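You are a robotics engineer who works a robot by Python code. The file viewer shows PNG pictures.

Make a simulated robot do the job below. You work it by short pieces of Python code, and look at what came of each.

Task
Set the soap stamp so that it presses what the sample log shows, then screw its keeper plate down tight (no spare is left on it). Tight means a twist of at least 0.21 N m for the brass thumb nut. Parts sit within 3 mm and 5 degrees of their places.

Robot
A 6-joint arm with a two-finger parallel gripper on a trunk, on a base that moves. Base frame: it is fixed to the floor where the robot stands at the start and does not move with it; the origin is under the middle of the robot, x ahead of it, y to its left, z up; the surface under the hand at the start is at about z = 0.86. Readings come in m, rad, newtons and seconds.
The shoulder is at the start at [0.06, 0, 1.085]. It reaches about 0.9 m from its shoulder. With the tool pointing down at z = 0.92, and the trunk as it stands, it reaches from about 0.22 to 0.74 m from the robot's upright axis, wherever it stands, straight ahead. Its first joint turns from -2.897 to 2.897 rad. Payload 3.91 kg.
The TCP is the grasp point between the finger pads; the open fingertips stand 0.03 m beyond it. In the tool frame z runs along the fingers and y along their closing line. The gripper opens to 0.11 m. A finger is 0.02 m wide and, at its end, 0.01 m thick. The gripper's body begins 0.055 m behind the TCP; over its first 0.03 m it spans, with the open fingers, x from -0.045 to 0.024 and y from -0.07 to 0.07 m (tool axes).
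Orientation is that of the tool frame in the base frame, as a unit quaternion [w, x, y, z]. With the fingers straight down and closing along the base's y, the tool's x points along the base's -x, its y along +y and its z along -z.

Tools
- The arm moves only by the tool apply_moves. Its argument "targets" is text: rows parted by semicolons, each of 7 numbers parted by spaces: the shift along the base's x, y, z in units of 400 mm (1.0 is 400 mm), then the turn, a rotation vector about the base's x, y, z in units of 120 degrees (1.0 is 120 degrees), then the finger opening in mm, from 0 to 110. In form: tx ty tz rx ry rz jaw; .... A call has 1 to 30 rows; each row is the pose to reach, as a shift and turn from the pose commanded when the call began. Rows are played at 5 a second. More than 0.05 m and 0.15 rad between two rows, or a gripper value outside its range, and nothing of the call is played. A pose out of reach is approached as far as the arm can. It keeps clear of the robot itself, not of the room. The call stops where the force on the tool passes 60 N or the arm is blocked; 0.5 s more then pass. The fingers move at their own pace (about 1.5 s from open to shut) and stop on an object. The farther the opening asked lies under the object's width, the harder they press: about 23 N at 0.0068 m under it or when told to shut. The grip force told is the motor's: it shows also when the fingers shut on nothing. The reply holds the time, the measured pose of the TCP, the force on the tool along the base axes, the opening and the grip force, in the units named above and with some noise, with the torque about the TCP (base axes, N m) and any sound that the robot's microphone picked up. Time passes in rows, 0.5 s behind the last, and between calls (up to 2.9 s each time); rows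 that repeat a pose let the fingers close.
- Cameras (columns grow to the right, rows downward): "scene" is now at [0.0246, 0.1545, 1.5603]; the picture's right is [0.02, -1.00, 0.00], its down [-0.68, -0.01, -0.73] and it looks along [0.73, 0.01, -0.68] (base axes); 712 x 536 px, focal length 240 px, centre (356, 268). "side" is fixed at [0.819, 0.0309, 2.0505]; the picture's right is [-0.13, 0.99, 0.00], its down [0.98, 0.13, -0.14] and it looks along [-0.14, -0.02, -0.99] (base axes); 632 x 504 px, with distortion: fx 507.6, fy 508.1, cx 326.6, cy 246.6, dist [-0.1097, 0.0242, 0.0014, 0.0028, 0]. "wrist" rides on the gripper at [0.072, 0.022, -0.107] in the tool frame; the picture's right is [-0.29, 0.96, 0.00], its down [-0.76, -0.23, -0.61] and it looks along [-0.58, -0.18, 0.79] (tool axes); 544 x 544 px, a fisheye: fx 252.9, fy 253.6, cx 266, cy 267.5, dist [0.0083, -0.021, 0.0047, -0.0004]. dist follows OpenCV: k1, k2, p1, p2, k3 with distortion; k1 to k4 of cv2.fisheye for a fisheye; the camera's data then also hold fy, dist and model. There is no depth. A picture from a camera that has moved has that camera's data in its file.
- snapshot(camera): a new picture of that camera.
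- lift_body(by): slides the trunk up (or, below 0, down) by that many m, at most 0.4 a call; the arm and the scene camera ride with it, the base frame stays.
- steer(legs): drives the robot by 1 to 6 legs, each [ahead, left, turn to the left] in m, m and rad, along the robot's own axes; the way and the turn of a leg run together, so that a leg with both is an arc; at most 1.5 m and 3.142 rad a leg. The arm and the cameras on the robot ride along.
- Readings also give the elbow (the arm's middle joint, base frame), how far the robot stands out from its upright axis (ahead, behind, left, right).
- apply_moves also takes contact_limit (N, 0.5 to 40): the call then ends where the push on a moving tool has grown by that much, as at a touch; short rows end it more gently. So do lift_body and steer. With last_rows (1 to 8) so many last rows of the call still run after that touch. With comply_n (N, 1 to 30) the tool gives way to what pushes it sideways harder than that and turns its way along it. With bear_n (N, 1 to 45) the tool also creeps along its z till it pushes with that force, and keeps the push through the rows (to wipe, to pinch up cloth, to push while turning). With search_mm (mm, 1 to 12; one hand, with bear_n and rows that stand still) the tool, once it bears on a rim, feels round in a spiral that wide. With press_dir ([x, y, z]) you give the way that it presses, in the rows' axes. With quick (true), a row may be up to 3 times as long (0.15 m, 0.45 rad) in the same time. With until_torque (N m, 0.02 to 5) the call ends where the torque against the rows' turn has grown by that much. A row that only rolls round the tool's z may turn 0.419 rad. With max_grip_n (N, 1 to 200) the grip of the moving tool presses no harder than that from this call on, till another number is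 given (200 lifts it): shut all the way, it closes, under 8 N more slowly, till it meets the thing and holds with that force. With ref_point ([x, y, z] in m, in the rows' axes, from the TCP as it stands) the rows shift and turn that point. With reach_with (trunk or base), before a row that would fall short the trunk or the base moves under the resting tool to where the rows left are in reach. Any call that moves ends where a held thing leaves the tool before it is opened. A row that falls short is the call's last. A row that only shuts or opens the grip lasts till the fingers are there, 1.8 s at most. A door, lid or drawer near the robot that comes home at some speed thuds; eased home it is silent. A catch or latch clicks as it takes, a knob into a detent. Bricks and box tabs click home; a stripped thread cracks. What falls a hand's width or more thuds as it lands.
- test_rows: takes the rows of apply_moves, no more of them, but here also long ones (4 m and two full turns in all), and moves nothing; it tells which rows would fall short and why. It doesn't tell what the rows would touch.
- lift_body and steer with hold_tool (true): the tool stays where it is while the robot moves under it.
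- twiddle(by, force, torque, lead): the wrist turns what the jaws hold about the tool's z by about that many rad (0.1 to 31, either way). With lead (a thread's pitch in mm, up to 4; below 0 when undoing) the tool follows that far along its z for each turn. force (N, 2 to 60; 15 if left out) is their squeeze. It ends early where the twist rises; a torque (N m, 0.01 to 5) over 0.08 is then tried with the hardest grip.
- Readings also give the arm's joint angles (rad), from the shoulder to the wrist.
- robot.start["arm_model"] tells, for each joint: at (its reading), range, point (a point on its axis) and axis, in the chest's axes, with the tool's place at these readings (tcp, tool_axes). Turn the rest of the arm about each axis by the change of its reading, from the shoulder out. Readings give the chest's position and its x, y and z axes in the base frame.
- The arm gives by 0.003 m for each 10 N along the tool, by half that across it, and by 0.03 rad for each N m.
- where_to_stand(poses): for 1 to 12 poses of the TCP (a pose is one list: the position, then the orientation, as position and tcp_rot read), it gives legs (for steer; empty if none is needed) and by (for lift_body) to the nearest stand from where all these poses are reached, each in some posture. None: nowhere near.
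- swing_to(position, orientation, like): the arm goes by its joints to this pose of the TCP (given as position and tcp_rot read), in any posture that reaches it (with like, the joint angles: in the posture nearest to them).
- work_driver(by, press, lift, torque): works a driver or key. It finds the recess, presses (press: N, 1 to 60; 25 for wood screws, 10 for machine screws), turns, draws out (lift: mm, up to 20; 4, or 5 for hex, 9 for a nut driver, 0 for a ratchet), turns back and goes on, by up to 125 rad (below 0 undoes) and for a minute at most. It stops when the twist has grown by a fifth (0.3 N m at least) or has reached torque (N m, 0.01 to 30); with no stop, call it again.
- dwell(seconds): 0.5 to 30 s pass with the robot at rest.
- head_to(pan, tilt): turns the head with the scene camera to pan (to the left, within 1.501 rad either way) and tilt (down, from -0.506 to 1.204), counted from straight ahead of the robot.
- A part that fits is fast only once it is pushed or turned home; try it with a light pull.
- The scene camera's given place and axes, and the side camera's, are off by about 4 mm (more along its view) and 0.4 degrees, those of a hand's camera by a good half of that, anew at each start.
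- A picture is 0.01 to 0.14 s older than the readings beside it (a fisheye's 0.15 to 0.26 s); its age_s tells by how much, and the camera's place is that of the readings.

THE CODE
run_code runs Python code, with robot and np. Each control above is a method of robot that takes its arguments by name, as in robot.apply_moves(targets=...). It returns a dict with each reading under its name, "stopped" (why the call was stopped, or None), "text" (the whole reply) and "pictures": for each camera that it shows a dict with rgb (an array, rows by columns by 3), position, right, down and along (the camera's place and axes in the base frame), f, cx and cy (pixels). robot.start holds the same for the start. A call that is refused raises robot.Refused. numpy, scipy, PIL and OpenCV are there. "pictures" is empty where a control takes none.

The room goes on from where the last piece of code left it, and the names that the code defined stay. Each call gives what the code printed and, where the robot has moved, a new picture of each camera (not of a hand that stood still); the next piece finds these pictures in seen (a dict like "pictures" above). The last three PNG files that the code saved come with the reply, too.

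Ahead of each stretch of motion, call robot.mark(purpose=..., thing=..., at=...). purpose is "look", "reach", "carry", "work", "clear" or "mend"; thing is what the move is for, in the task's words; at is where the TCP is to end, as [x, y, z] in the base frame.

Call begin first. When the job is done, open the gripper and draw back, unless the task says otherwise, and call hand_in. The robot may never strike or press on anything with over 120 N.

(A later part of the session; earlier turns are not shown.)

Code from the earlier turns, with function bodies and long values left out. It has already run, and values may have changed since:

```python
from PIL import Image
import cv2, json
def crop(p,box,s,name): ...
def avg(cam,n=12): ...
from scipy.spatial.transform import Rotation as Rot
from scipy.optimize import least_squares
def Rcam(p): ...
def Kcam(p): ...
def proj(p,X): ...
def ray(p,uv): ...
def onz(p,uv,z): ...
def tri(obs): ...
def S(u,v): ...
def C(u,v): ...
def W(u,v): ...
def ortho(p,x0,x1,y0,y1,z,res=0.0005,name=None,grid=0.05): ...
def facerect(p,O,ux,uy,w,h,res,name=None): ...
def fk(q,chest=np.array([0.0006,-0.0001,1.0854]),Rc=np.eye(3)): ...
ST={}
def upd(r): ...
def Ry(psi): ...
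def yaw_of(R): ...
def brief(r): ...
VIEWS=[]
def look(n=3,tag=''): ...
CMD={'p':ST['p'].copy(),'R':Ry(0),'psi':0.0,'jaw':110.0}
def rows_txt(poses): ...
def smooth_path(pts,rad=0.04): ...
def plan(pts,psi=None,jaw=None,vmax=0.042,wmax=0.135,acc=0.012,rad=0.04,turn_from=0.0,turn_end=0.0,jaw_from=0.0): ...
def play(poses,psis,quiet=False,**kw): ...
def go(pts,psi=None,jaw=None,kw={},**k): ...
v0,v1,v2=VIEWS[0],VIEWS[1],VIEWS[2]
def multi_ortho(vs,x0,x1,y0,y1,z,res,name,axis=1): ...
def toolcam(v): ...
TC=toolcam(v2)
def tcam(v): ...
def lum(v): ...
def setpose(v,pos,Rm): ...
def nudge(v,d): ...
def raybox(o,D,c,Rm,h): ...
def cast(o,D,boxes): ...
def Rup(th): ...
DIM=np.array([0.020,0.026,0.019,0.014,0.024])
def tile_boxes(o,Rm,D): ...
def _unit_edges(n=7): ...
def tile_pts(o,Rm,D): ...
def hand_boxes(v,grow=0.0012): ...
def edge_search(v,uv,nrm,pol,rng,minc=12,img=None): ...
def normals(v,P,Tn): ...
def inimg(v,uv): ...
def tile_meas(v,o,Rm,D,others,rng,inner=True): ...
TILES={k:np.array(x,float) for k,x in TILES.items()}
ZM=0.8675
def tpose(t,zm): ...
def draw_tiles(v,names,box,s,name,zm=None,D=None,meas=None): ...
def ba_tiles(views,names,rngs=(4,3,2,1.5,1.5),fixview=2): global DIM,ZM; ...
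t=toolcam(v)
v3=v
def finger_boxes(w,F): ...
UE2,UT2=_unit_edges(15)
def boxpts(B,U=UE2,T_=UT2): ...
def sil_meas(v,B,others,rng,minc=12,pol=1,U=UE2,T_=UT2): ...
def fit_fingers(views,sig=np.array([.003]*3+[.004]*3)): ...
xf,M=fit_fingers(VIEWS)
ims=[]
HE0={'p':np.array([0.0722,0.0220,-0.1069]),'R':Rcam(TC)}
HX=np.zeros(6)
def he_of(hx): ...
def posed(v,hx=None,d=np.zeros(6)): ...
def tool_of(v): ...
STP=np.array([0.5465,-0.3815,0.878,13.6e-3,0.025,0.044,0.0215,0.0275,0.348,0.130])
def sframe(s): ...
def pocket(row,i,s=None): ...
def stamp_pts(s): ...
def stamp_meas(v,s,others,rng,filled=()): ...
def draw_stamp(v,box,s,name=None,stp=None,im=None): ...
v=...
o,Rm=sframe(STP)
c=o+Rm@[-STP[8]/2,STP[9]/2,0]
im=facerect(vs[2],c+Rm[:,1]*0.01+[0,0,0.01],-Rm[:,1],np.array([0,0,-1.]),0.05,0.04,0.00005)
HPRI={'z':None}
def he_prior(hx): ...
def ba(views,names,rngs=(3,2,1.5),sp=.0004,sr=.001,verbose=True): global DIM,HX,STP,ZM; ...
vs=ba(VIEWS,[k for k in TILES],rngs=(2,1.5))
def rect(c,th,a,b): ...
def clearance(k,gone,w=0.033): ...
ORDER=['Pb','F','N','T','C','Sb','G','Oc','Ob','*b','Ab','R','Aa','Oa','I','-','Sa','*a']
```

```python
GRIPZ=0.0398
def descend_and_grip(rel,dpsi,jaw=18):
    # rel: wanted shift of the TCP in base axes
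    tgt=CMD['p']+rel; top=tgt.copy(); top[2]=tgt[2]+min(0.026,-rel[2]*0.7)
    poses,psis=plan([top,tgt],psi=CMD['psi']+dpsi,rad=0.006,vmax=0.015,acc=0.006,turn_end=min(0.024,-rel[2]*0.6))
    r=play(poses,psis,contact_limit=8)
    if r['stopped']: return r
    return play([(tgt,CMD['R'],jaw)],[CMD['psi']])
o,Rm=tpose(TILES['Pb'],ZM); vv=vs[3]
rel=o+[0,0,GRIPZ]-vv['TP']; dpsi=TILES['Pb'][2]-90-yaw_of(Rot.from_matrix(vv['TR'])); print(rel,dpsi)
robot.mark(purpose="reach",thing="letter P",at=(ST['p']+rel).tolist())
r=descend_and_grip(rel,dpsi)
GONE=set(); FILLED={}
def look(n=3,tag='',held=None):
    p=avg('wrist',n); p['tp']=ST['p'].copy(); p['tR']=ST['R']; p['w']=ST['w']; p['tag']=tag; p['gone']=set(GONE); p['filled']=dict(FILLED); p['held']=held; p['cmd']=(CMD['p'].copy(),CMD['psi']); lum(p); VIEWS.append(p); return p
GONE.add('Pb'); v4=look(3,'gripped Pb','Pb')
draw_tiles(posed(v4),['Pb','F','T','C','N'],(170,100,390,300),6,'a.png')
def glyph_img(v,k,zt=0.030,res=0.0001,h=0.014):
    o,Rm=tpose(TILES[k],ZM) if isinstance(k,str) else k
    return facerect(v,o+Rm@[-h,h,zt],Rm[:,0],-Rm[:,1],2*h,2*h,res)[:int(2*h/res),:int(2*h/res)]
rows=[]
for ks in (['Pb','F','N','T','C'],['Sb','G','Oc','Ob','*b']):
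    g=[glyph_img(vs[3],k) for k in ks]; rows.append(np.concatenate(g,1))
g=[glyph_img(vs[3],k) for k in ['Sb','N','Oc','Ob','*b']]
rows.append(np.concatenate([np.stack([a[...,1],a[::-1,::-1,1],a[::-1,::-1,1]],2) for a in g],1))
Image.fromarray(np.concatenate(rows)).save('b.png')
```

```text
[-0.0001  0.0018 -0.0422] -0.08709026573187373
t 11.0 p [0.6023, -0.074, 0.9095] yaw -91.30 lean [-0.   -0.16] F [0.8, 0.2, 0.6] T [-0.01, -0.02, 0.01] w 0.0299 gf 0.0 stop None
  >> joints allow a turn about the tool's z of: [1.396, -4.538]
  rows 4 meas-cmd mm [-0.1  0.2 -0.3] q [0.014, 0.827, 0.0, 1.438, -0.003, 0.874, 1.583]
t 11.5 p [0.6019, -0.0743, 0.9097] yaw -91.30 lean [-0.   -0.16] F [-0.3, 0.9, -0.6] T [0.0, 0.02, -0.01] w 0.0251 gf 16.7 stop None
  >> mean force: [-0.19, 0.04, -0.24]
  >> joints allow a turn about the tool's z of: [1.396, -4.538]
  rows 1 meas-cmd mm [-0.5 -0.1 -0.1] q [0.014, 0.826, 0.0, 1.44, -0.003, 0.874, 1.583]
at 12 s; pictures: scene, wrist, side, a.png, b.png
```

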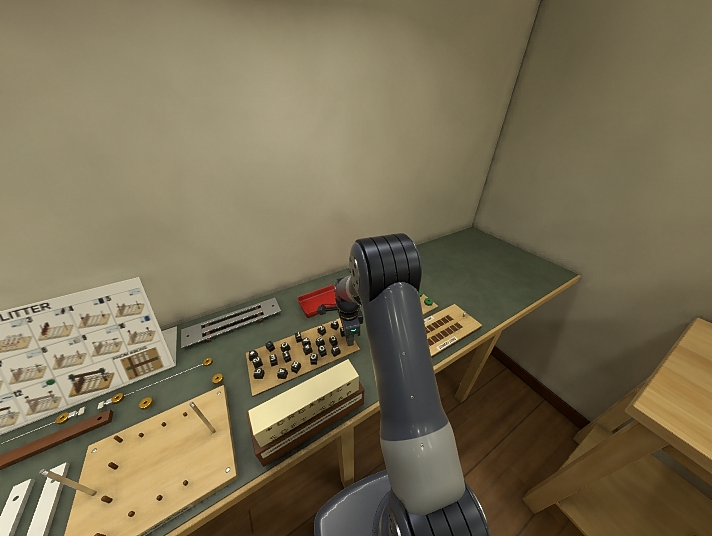

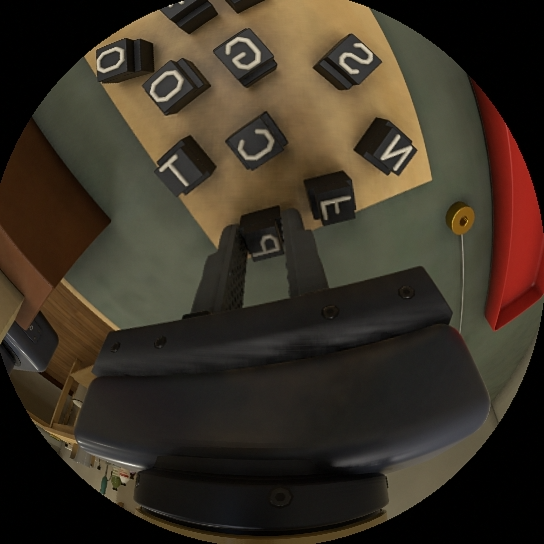

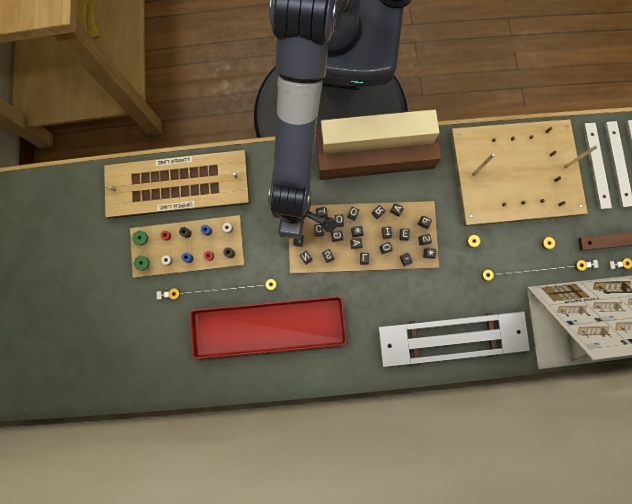

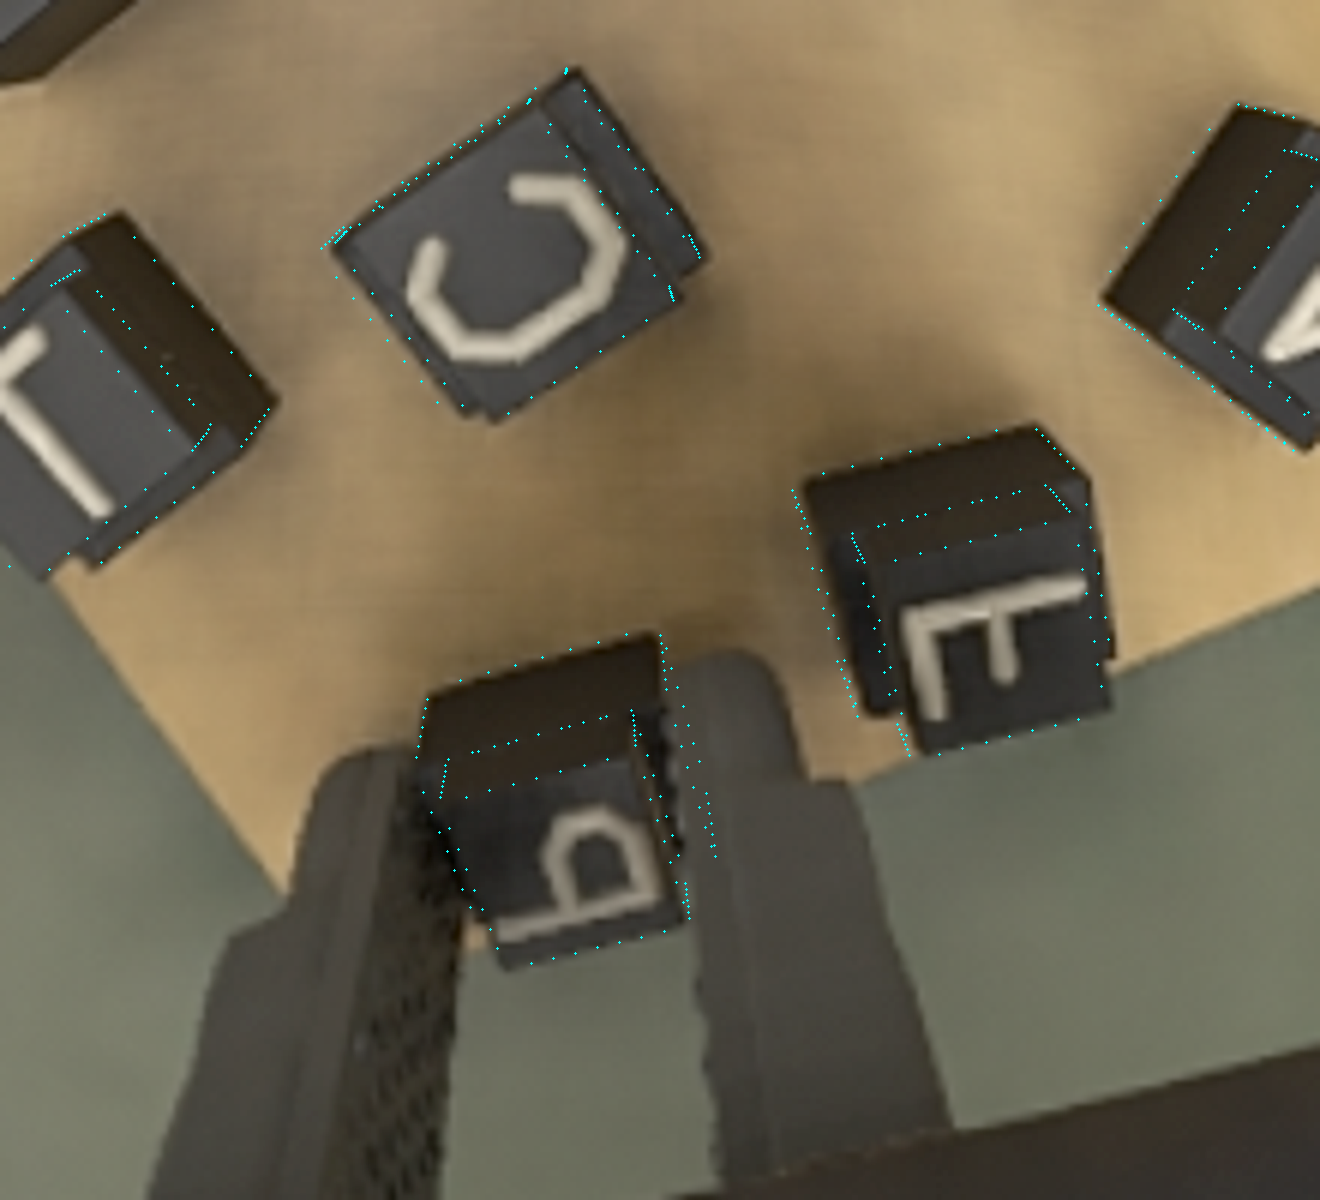

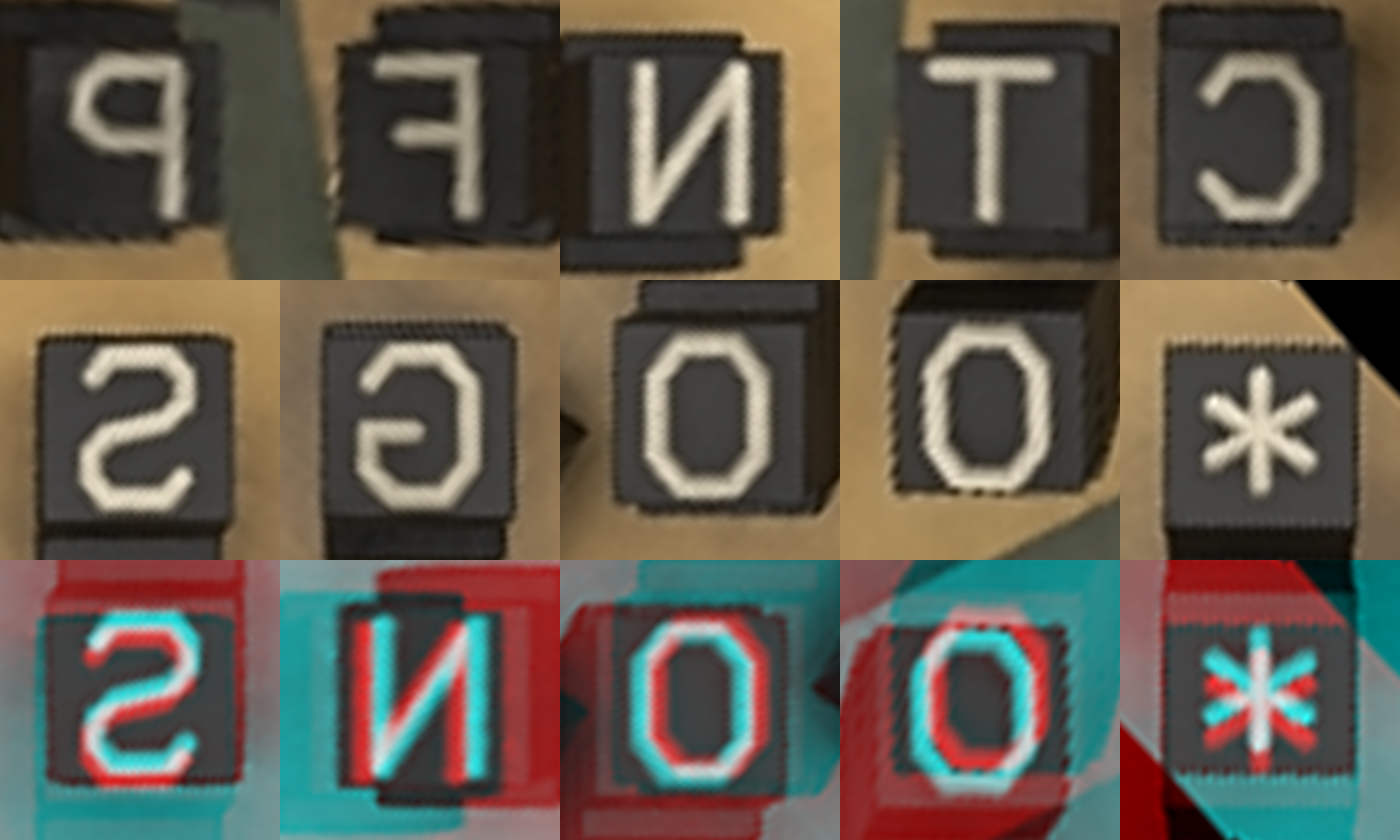

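```python
def fit_view_tiles(v,names,zfree=True,rngs=(3,2,1.5)):
    # refine the view's own small pose error against letters whose places are known
    d=v.get('d',np.zeros(6)).copy()
    for rng in rngs:
        vv=posed(v,None,d); hb=hand_boxes(vv)+([(vv['TP']+vv['TR']@[0,0,0.026],vv['TR'],np.array([.013,.015,.018]))] if v['held'] else []); M=[]
        for k in names:
            if k in v['gone'] or np.linalg.norm(TILES[k][:2]-vv['position'][:2])>0.13: continue
            oth=hb+[b for kk in TILES if kk!=k and kk not in v['gone'] and np.linalg.norm(TILES[kk][:2]-TILES[k][:2])<0.07 for b in tile_boxes(*tpose(TILES[kk],ZM),DIM+[.002,.002,.002,0,.003])]
            m=tile_meas(vv,*tpose(TILES[k],ZM),DIM,oth,rng,inner=rng<2.5)
            if len(m[0])>4: M.append((tile_pts(*tpose(TILES[k],ZM),DIM)[0][m[0]],)+m[1:])
        def res(d):
            vv=posed(v,None,d); return np.concatenate([((proj(vv,P)-q)*n).sum(1)*w/.4 for P,q,n,w in M]+[d/np.array([.0006]*3+[.0012]*3)])
        s=least_squares(res,d,loss='soft_l1',x_scale=1e-3); d=s.x
    v['d']=d; return posed(v,None,d)
vv=fit_view_tiles(v4,list(TILES)); print(v4['d']*1e3, vv['TP'])
HELD={'z':vv['TP'][2]-ZM}; print(HELD)
def held_pose(vv,h):  # h: x,y,z in the tool, yaw, pitch about tool y
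    Rl=Rot.from_rotvec([0,h[4],0]).as_matrix()@Rot.from_rotvec([0,0,h[3]]).as_matrix()@np.diag([-1.,1,-1])
    return vv['TP']+vv['TR']@h[:3],vv['TR']@Rl
def fit_held(vv,z0,sz=.0002,sp=.004):
    h=np.array([0,0,z0,0,0.]); hb=hand_boxes(vv,0.0003)
    for rng in(4,3,2,1.5):
        idx,q,n,w=tile_meas(vv,*held_pose(vv,h),DIM,hb,rng,inner=rng<3.5)
        def res(h): return np.r_[((proj(vv,tile_pts(*held_pose(vv,h),DIM)[0][idx])-q)*n).sum(1)*w/.3,h[0]/.003,h[1]/.0005,(h[2]-z0)/sz,h[3]/.01,h[4]/sp]
        s=least_squares(res,h,loss='soft_l1',x_scale=1e-3); h=s.x
    return h,len(idx),np.median(np.abs(s.fun))*.3
h,n,e=fit_held(vv,HELD['z']); print(h*1e3,n,e)
def place_psi(): return STP[3]*1e3-90
pk=pocket('L',0); hov=pk+[0,0,0.009+HELD['z']]
robot.mark(purpose="carry",thing="letter P",at=(pk+[0,0,HELD['z']-0.008]).tolist())
ZC=0.972
p0=CMD['p'].copy()
r=go([[p0[0],p0[1],ZC],[hov[0],hov[1],ZC],hov],psi=place_psi(),rad=0.028,turn_from=0.04,turn_end=0.04)
v5=look(4,'hover L0','Pb')
def fit_view_stamp(v,rngs=(4,3,2,1.5),sp=.001,sr=.0015):
    d=v.get('d',np.zeros(6)).copy(); SP=stamp_pts(STP)[0]
    for rng in rngs:
        vv=posed(v,None,d); oth=hand_boxes(vv)+([(vv['TP']+vv['TR']@[0,0,0.026],vv['TR'],np.array([.012,.014,.017]))] if v['held'] else [])
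        oth+=[(pocket('UL'[j//9],j%9)+[0,0,.009],sframe(STP)[1],np.array([.011,.014,.012])) for j in v['filled']]
        idx,q,n,w=stamp_meas(vv,STP,oth,rng,v['filled']); w=w*np.clip(0.09/(np.linalg.norm(SP[idx,:2]-vv['TP'][:2],axis=1)+1e-3),0,1)
        def res(d): return np.r_[((proj(posed(v,None,d),SP[idx])-q)*n).sum(1)*w/.4,d/np.array([sp]*3+[sr]*3)]
        s=least_squares(res,d,loss='soft_l1',x_scale=1e-3); d=s.x
    v['d']=d; return posed(v,None,d),len(idx),np.median(np.abs(s.fun))*.4
vv,n,e=fit_view_stamp(v5); print(v5['d']*1e3,n,e)
h,n,e=fit_held(vv,HELD['z']); print(h*1e3,n,e)
box=(150,110,400,330); im=draw_tiles(vv,[held_pose(vv,h)],box,6,None); draw_stamp(vv,box,6,'a.png',im=im);
```

```text
[-0.8533  0.1576  0.3148  0.3626  0.5342  0.1611] [ 0.601  -0.0741  0.91  ]
{'z': np.float64(0.04107300237152811)}
[-0.7053 -0.1499 41.1062 -2.0846 -0.8074] 14 0.06253788824434073
t 14.7 p [0.5045, -0.2909, 0.9273] yaw -76.51 lean [-0.02  0.16] F [0.5, 0.3, 0.6] T [0.0, -0.01, 0.0] w 0.0251 gf 22.4 stop None
  >> joints allow a turn about the tool's z of: [2.094, -3.84]
  rows 11 meas-cmd mm [-0.8  1.7 -0.3] q [0.524, 0.724, 0.0, 1.571, 0.003, 0.848, 0.81]
[-0.0864 -1.8055  0.4843 -1.3225 -0.8555 -1.1517] 82 0.25378214364935886
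[ 3.7665  2.486  41.4681 -2.2298 -0.9082] 19 0.28958564924615965
at 15 s; pictures: scene, wrist, side, a.png
```

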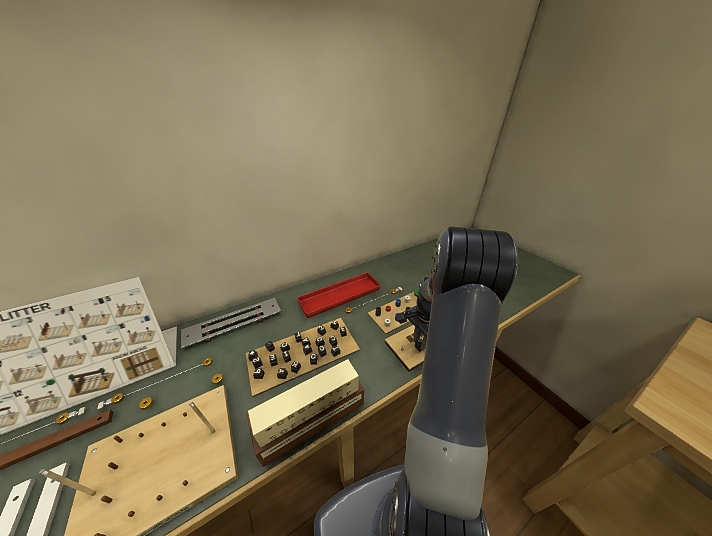

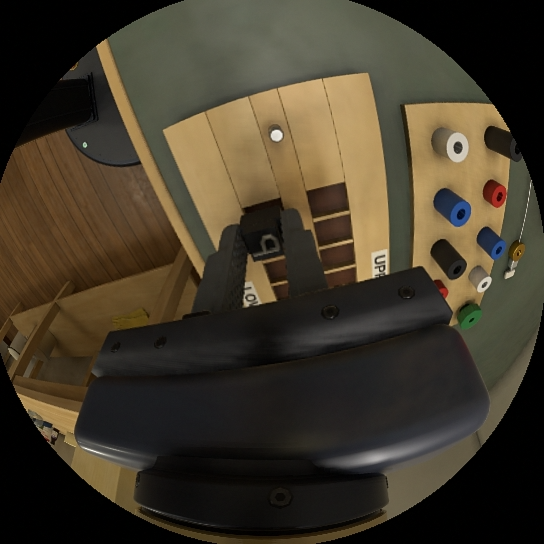

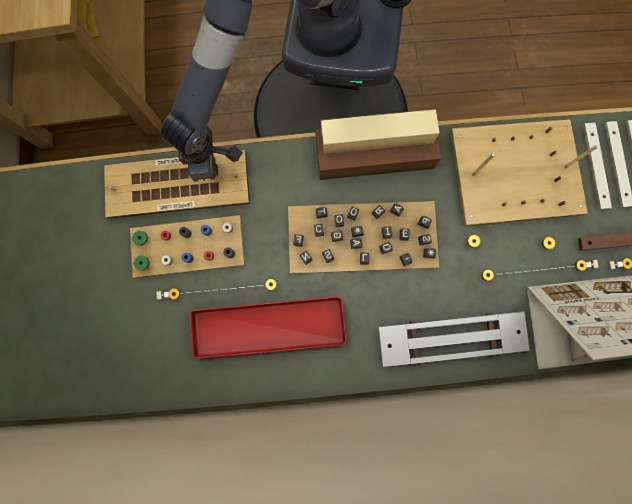

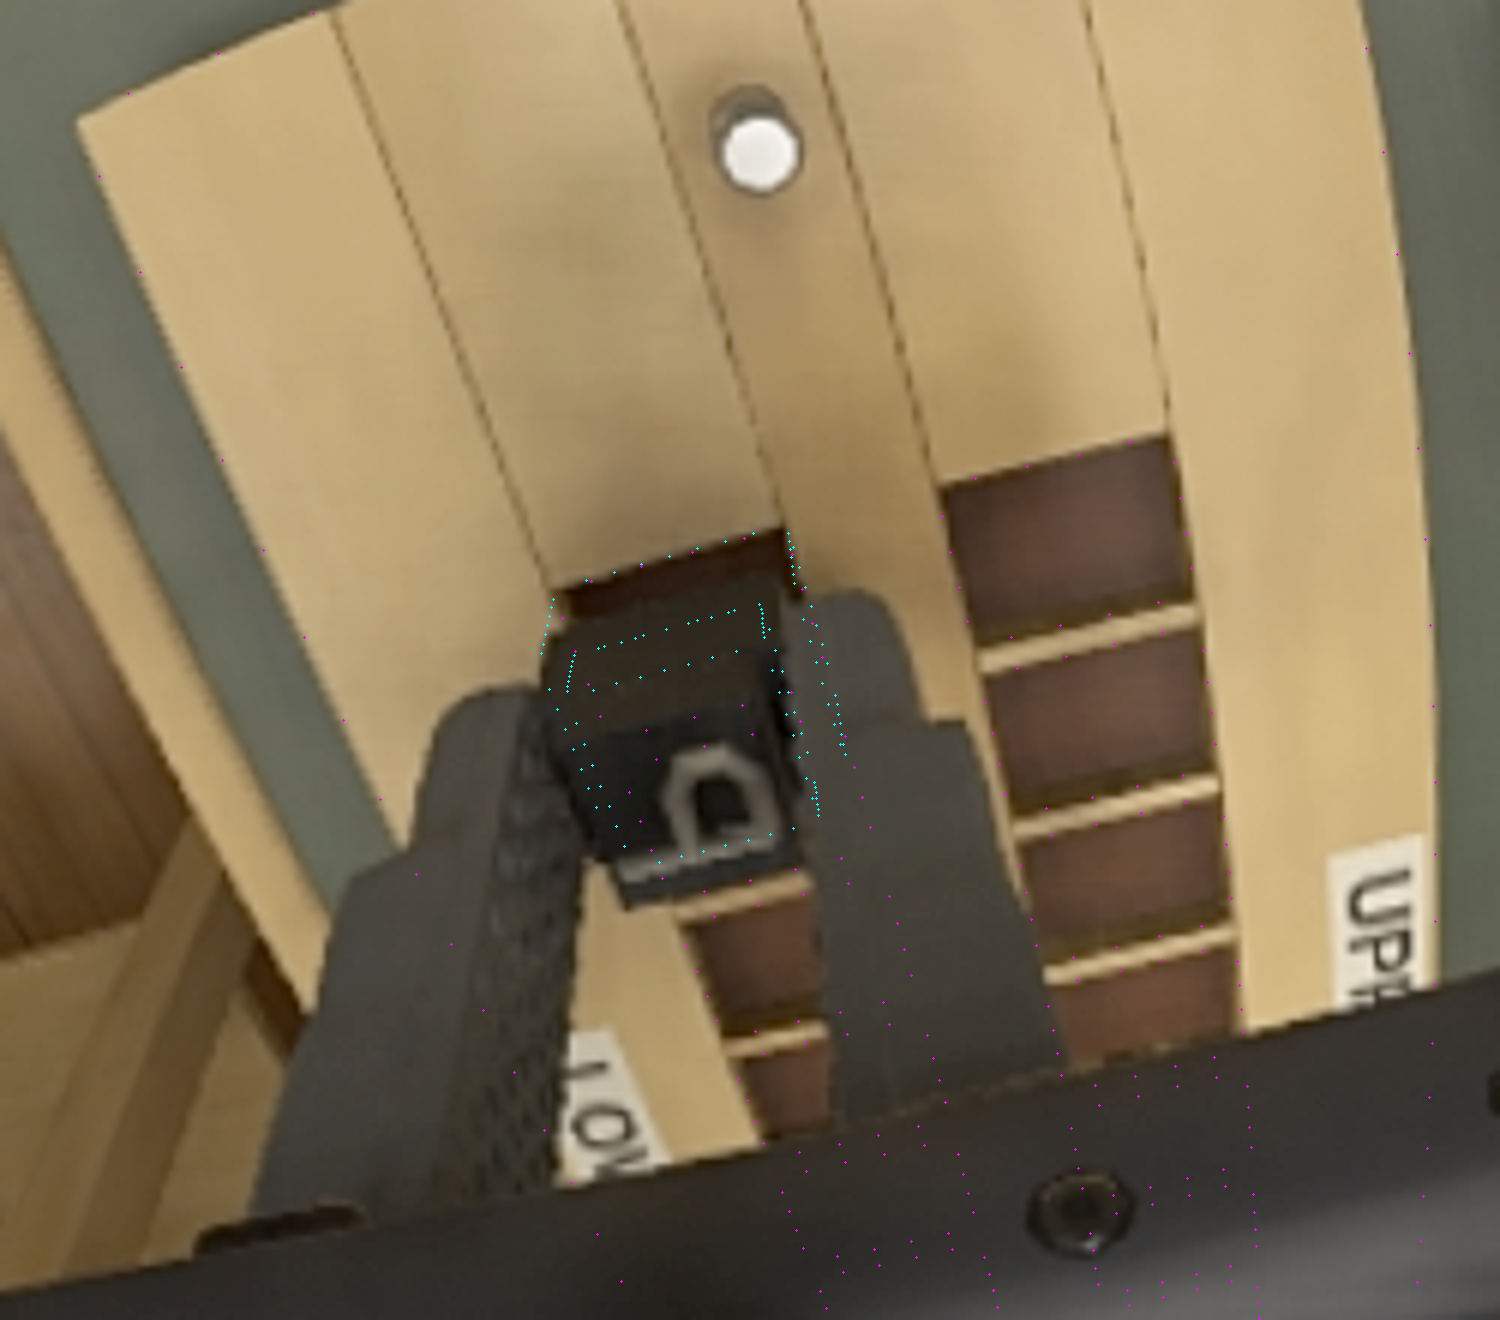

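```python
import time; t0=time.time()
NEAR=['Ab','*b','Ob','Oc','G','Sb','C','T','N','F','Pb','R']
vs=ba(VIEWS,NEAR,rngs=(2,1.5,1.5),sp=.0007); print(time.time()-t0)
for v,q in zip(VIEWS,vs):
    if 'cmd' in v: print(v['tag'],(q['TP']-v['cmd'][0])*1e3)
HELD={'z':vs[4]['TP'][2]-ZM}; h,n,e=fit_held(vs[4],HELD['z']); print(h*1e3,n,e); HELD['h']=h
def slip(va,vb):
    a=va['L'][231:258,252:278].astype(np.float32); b=vb['L'][224:265,245:285].astype(np.float32)
    a=cv2.resize(a,None,fx=5,fy=5,interpolation=cv2.INTER_CUBIC); b=cv2.resize(b,None,fx=5,fy=5,interpolation=cv2.INTER_CUBIC)
    m=cv2.matchTemplate(b,a,cv2.TM_CCOEFF_NORMED); _,mx,_,loc=cv2.minMaxLoc(m); return np.array(loc)/5-7,round(mx,2)
print('slip px',slip(v4,v5))
def pocket_err(vv,h,row,i):
    o,Rm=held_pose(vv,h); So,SR=sframe(STP); e=SR.T@(o-pocket(row,i)); u=Rm[:,1]
    return e,((np.degrees(np.arctan2(u[1],u[0]))-STP[3]*1e3+90)%180)-90
print(pocket_err(vs[5],h,'L',0))
box=(200,170,370,300); im=draw_tiles(vs[5],[held_pose(vs[5],h)],box,9,None); draw_stamp(vs[5],box,9,'a.png',im=im);
```

```text
2649 med 0.07818476705870162
nudges [[-0.39  0.04 -0.02  0.06 -0.11 -0.88]
 [-0.03  1.25 -0.47 -1.2  -0.27 -0.35]
 [ 0.31 -0.09 -0.17  0.7  -0.75  0.32]
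 [ 0.53 -0.05 -0.03 -0.04 -0.12  0.62]
 [-0.57  0.21  0.39  0.06  0.17  0.37]
 [ 0.08 -1.77  0.29 -0.14 -0.23 -0.1 ]]
HX [-0.3091  1.3842  0.1996  0.3742  0.8387 -0.8237]
ZM 0.8686519490778097 DIM [19.6636 25.5316 18.6499 17.995  26.7055] 
STP [ 549.3837 -381.6822  877.4507   13.4106   24.254    44.1916   20.5578   27.1069  351.9709  130.6344]
13.510020017623901
gripped Pb [-1.1026  0.1247  0.278 ]
hover L0 [-0.7577 -0.0215  0.0325]
[-0.9033 -0.2135 41.4695 -1.9665 -1.2287] 14 0.087804625881862
slip px (array([0.2, 0. ]), 0.93)
(array([ 0.0008, -0.001 ,  0.0087]), np.float64(0.18226517547356025))
at 15 s; pictures: a.png
```

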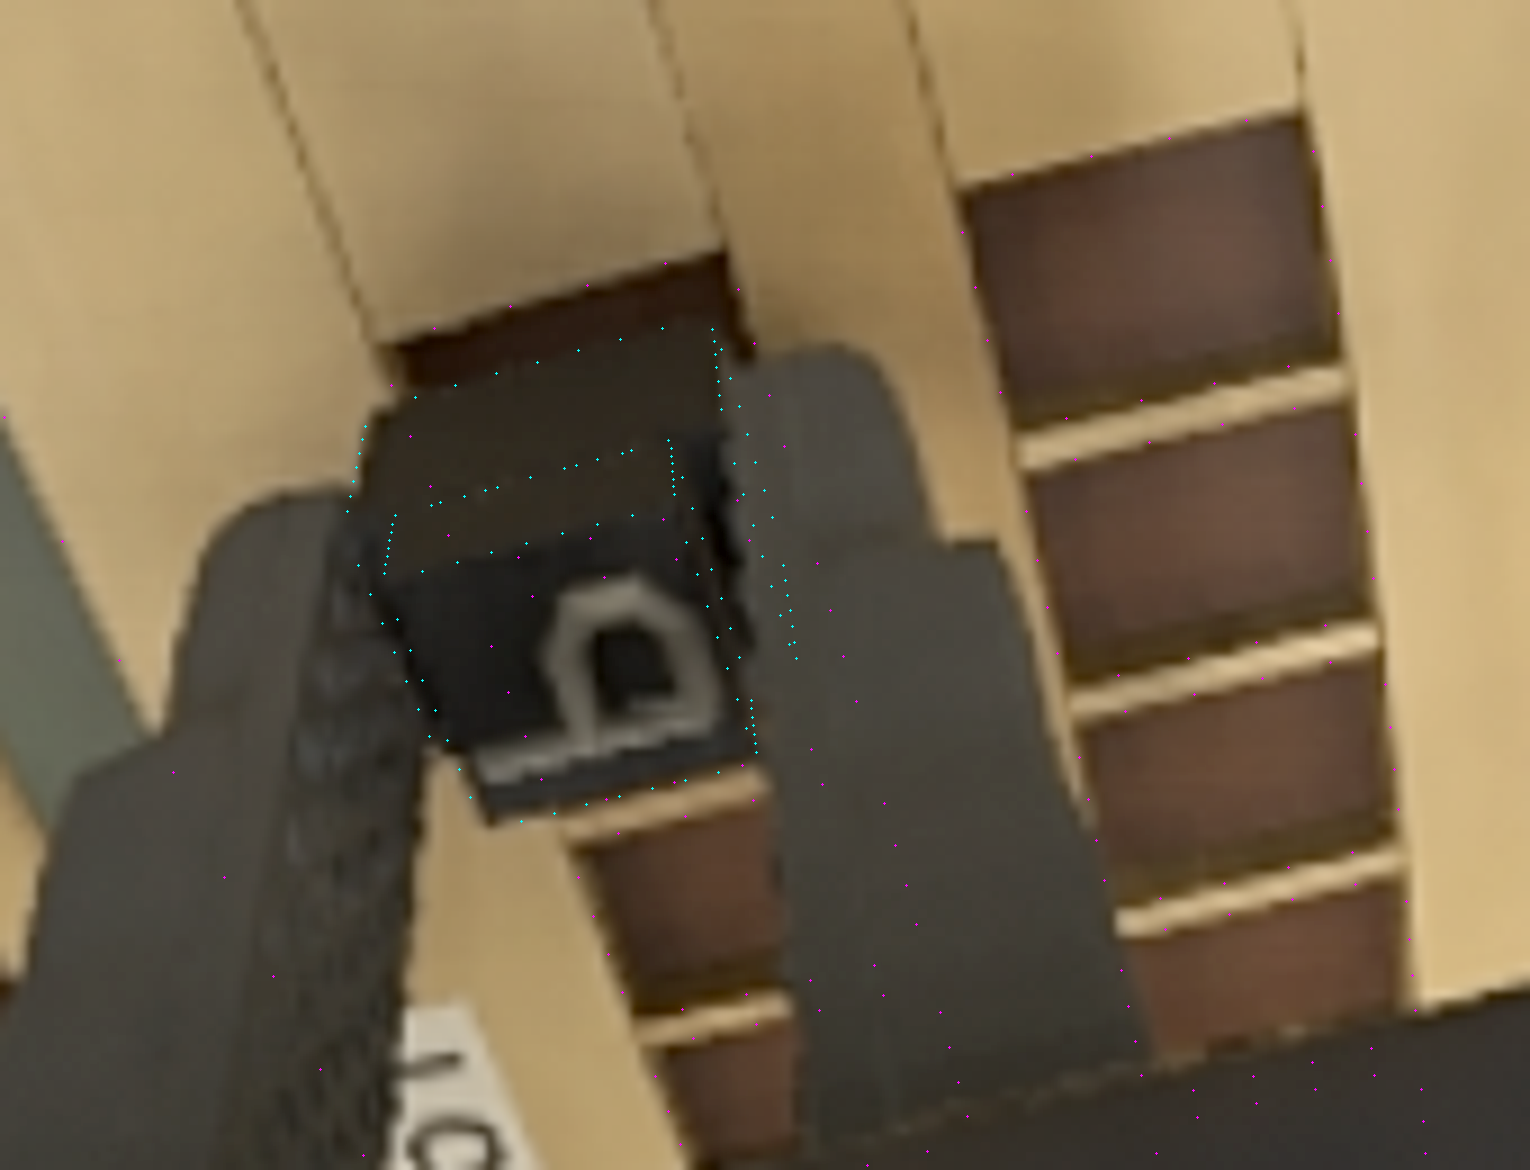

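```python
def gridimg(im,res,u0,v0,step=0.002,gam=.6):
    im=np.ascontiguousarray(np.clip(255*(im/255.)**gam,0,255).astype(np.uint8)); H,Wd=im.shape[:2]; ov=im.copy()
    for y in np.arange(np.ceil(u0/step)*step,u0+Wd*res,step):
        c=int(round((y-u0)/res)); cv2.line(ov,(c,0),(c,H),(0,255,255),1); cv2.putText(im,'%d'%round(y*1e3),(c-8,12),0,.35,(0,255,255),1)
    for z in np.arange(np.ceil(v0/step)*step,v0+H*res,step):
        c=int(round((z-v0)/res)); cv2.line(ov,(0,c),(Wd,c),(0,255,255),1); cv2.putText(im,'%d'%round(z*1e3),(2,c+3),0,.35,(0,255,255),1)
    return cv2.addWeighted(im,.75,ov,.25,0)
ims=[];im2=[]
for q in (vs[4],vs[5]):
    TP,TR=q['TP'],q['TR']
    ims.append(gridimg(facerect(q,TP+TR@[h[0]+DIM[0]/2,-0.018,0.01],TR[:,1],TR[:,2],0.036,0.036,0.00005),0.00005,-0.018,0.01))
    im2.append(gridimg(facerect(q,TP+TR@[0.018,-0.018,h[2]-DIM[4]],TR[:,1],-TR[:,0],0.036,0.036,0.00005),0.00005,-0.018,-0.018))
Image.fromarray(np.concatenate([np.concatenate(ims,1),np.concatenate(im2,1)])).save('a.png')
q=vs[5]; So,SR=sframe(STP); c=(pocket('L',0)+pocket('U',0))/2
Image.fromarray(gridimg(facerect(q,c+SR@[-0.02,-0.045,0],SR[:,1],SR[:,0],0.09,0.09,0.00006),0.00006,-0.045,-0.02,gam=.8)).save('b.png')
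```

```text
at 15 s; pictures: a.png, b.png
```

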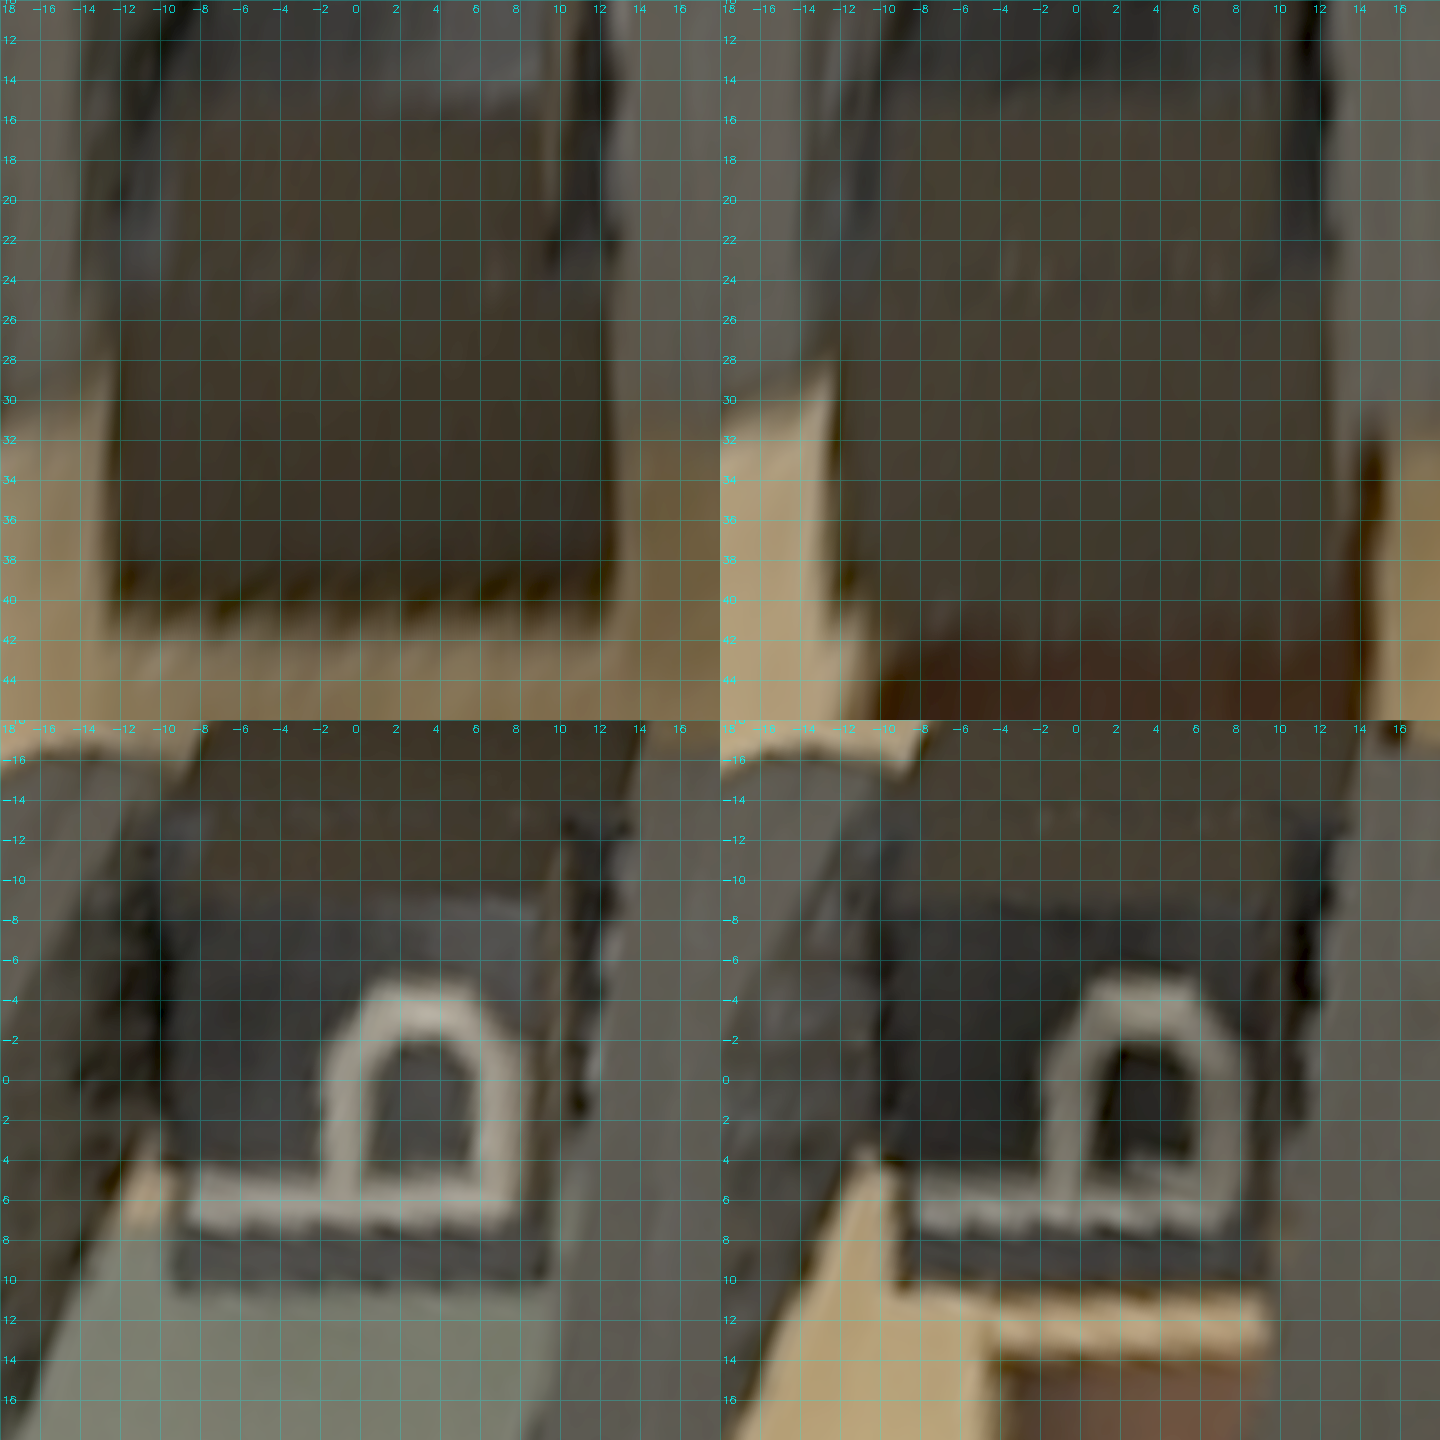

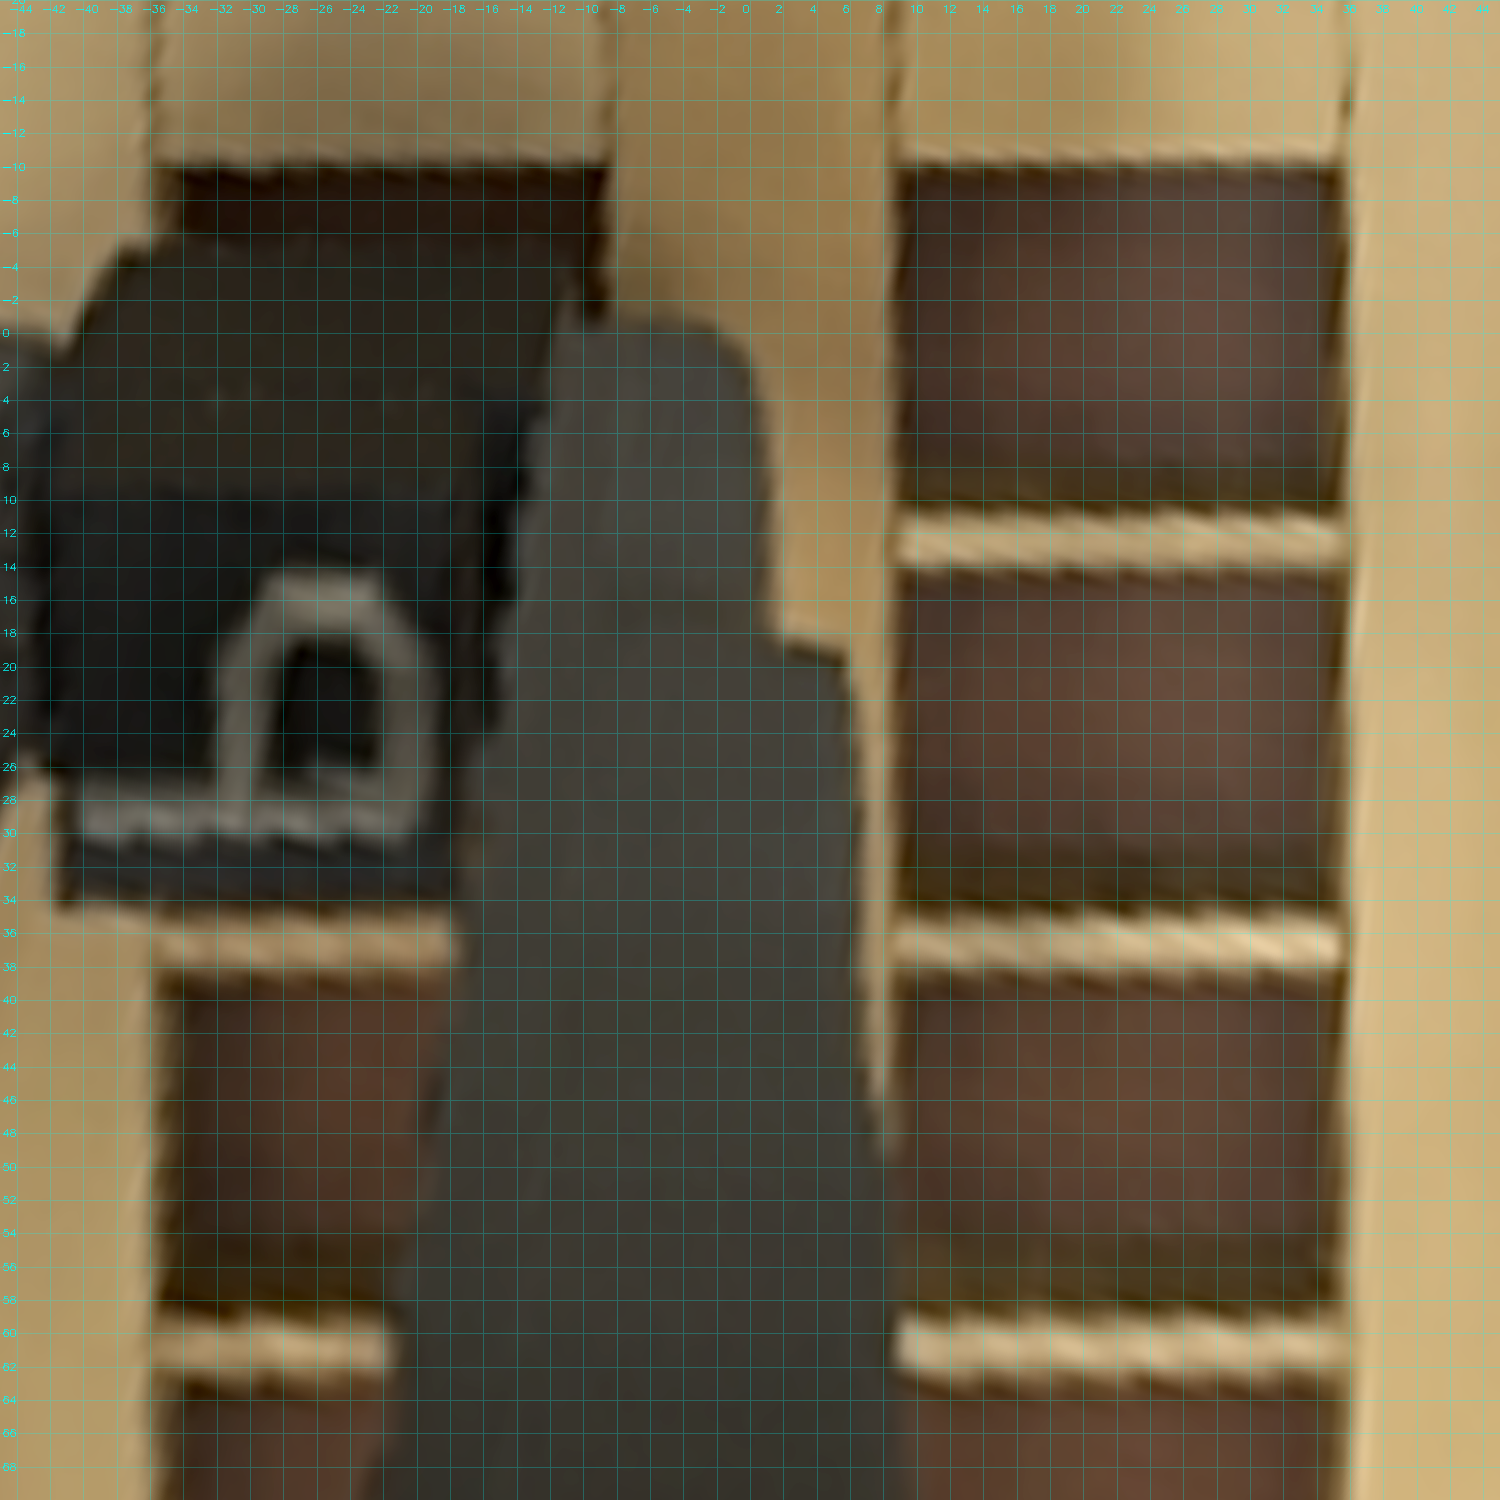

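```python
HY=0.00015
h=HELD['h']; h[1]=HY; h[3]=0; h[4]=0
e,da=pocket_err(vs[5],h,'L',0); print(e*1e3,da)
def insert(e,da,zs=(5.5,3,1,-1,-3,-5,-6.7,-8,-9),lim=4):
    So,SR=sframe(STP); base=CMD['p']-SR@e; psi=CMD['psi']-(da if abs(da)>0.25 else 0)
    poses=[(base+[0,0,z*1e-3],Ry(psi),CMD['jaw']) for z in zs if z*1e-3<e[2]-0.0005]
    z0=ST['p'][2]; r=play(poses,[psi]*len(poses),contact_limit=lim)
    print('bottom rel. board (mm): %.1f'%((e[2]+ST['p'][2]-z0)*1e3)); return r
r=insert(e,da)
v6=look(3,'seated L0','Pb'); vv,n,er=fit_view_stamp(v6); print(v6['d']*1e3,n,er,'slip',slip(v4,v6)); print(pocket_err(vv,h,'L',0))
box=(200,170,370,300); im=draw_tiles(vv,[held_pose(vv,h)],box,8,None); draw_stamp(vv,box,8,'a.png',im=im);
```

```text
[ 0.8314 -0.6644  8.6715] 0.06959047375733007
t 16.7 p [0.5058, -0.2926, 0.9148] yaw -76.51 lean [-0.02  0.16] F [0.0, 0.4, -0.4] T [0.02, 0.0, 0.02] w 0.0251 gf 22.2 stop stopped in row 7: the force on the tool changed by as much as was asked; the commanded pose now lies on the row's line, as far along as the tool got
  >> joints allow a turn about the tool's z of: [2.094, -3.84]
  >> stopped in row 7: the force on the tool changed by as much as was asked; the commanded pose now lies on the row's line, as far along as the tool got
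  rows 9 meas-cmd mm [ 0.  -0.9  4.9] q [0.522, 0.75, 0.0, 1.576, 0.005, 0.817, 0.81]
bottom rel. board (mm): -3.8
[-0.2166  1.3212 -0.9765 -0.1088 -0.1563  0.1972] 73 0.09186954500242285 slip (array([0.2, 0. ]), 0.95)
(array([-0.0003,  0.0006, -0.0051]), np.float64(0.08666434403711776))
at 17 s; pictures: scene, wrist, side, a.png
```

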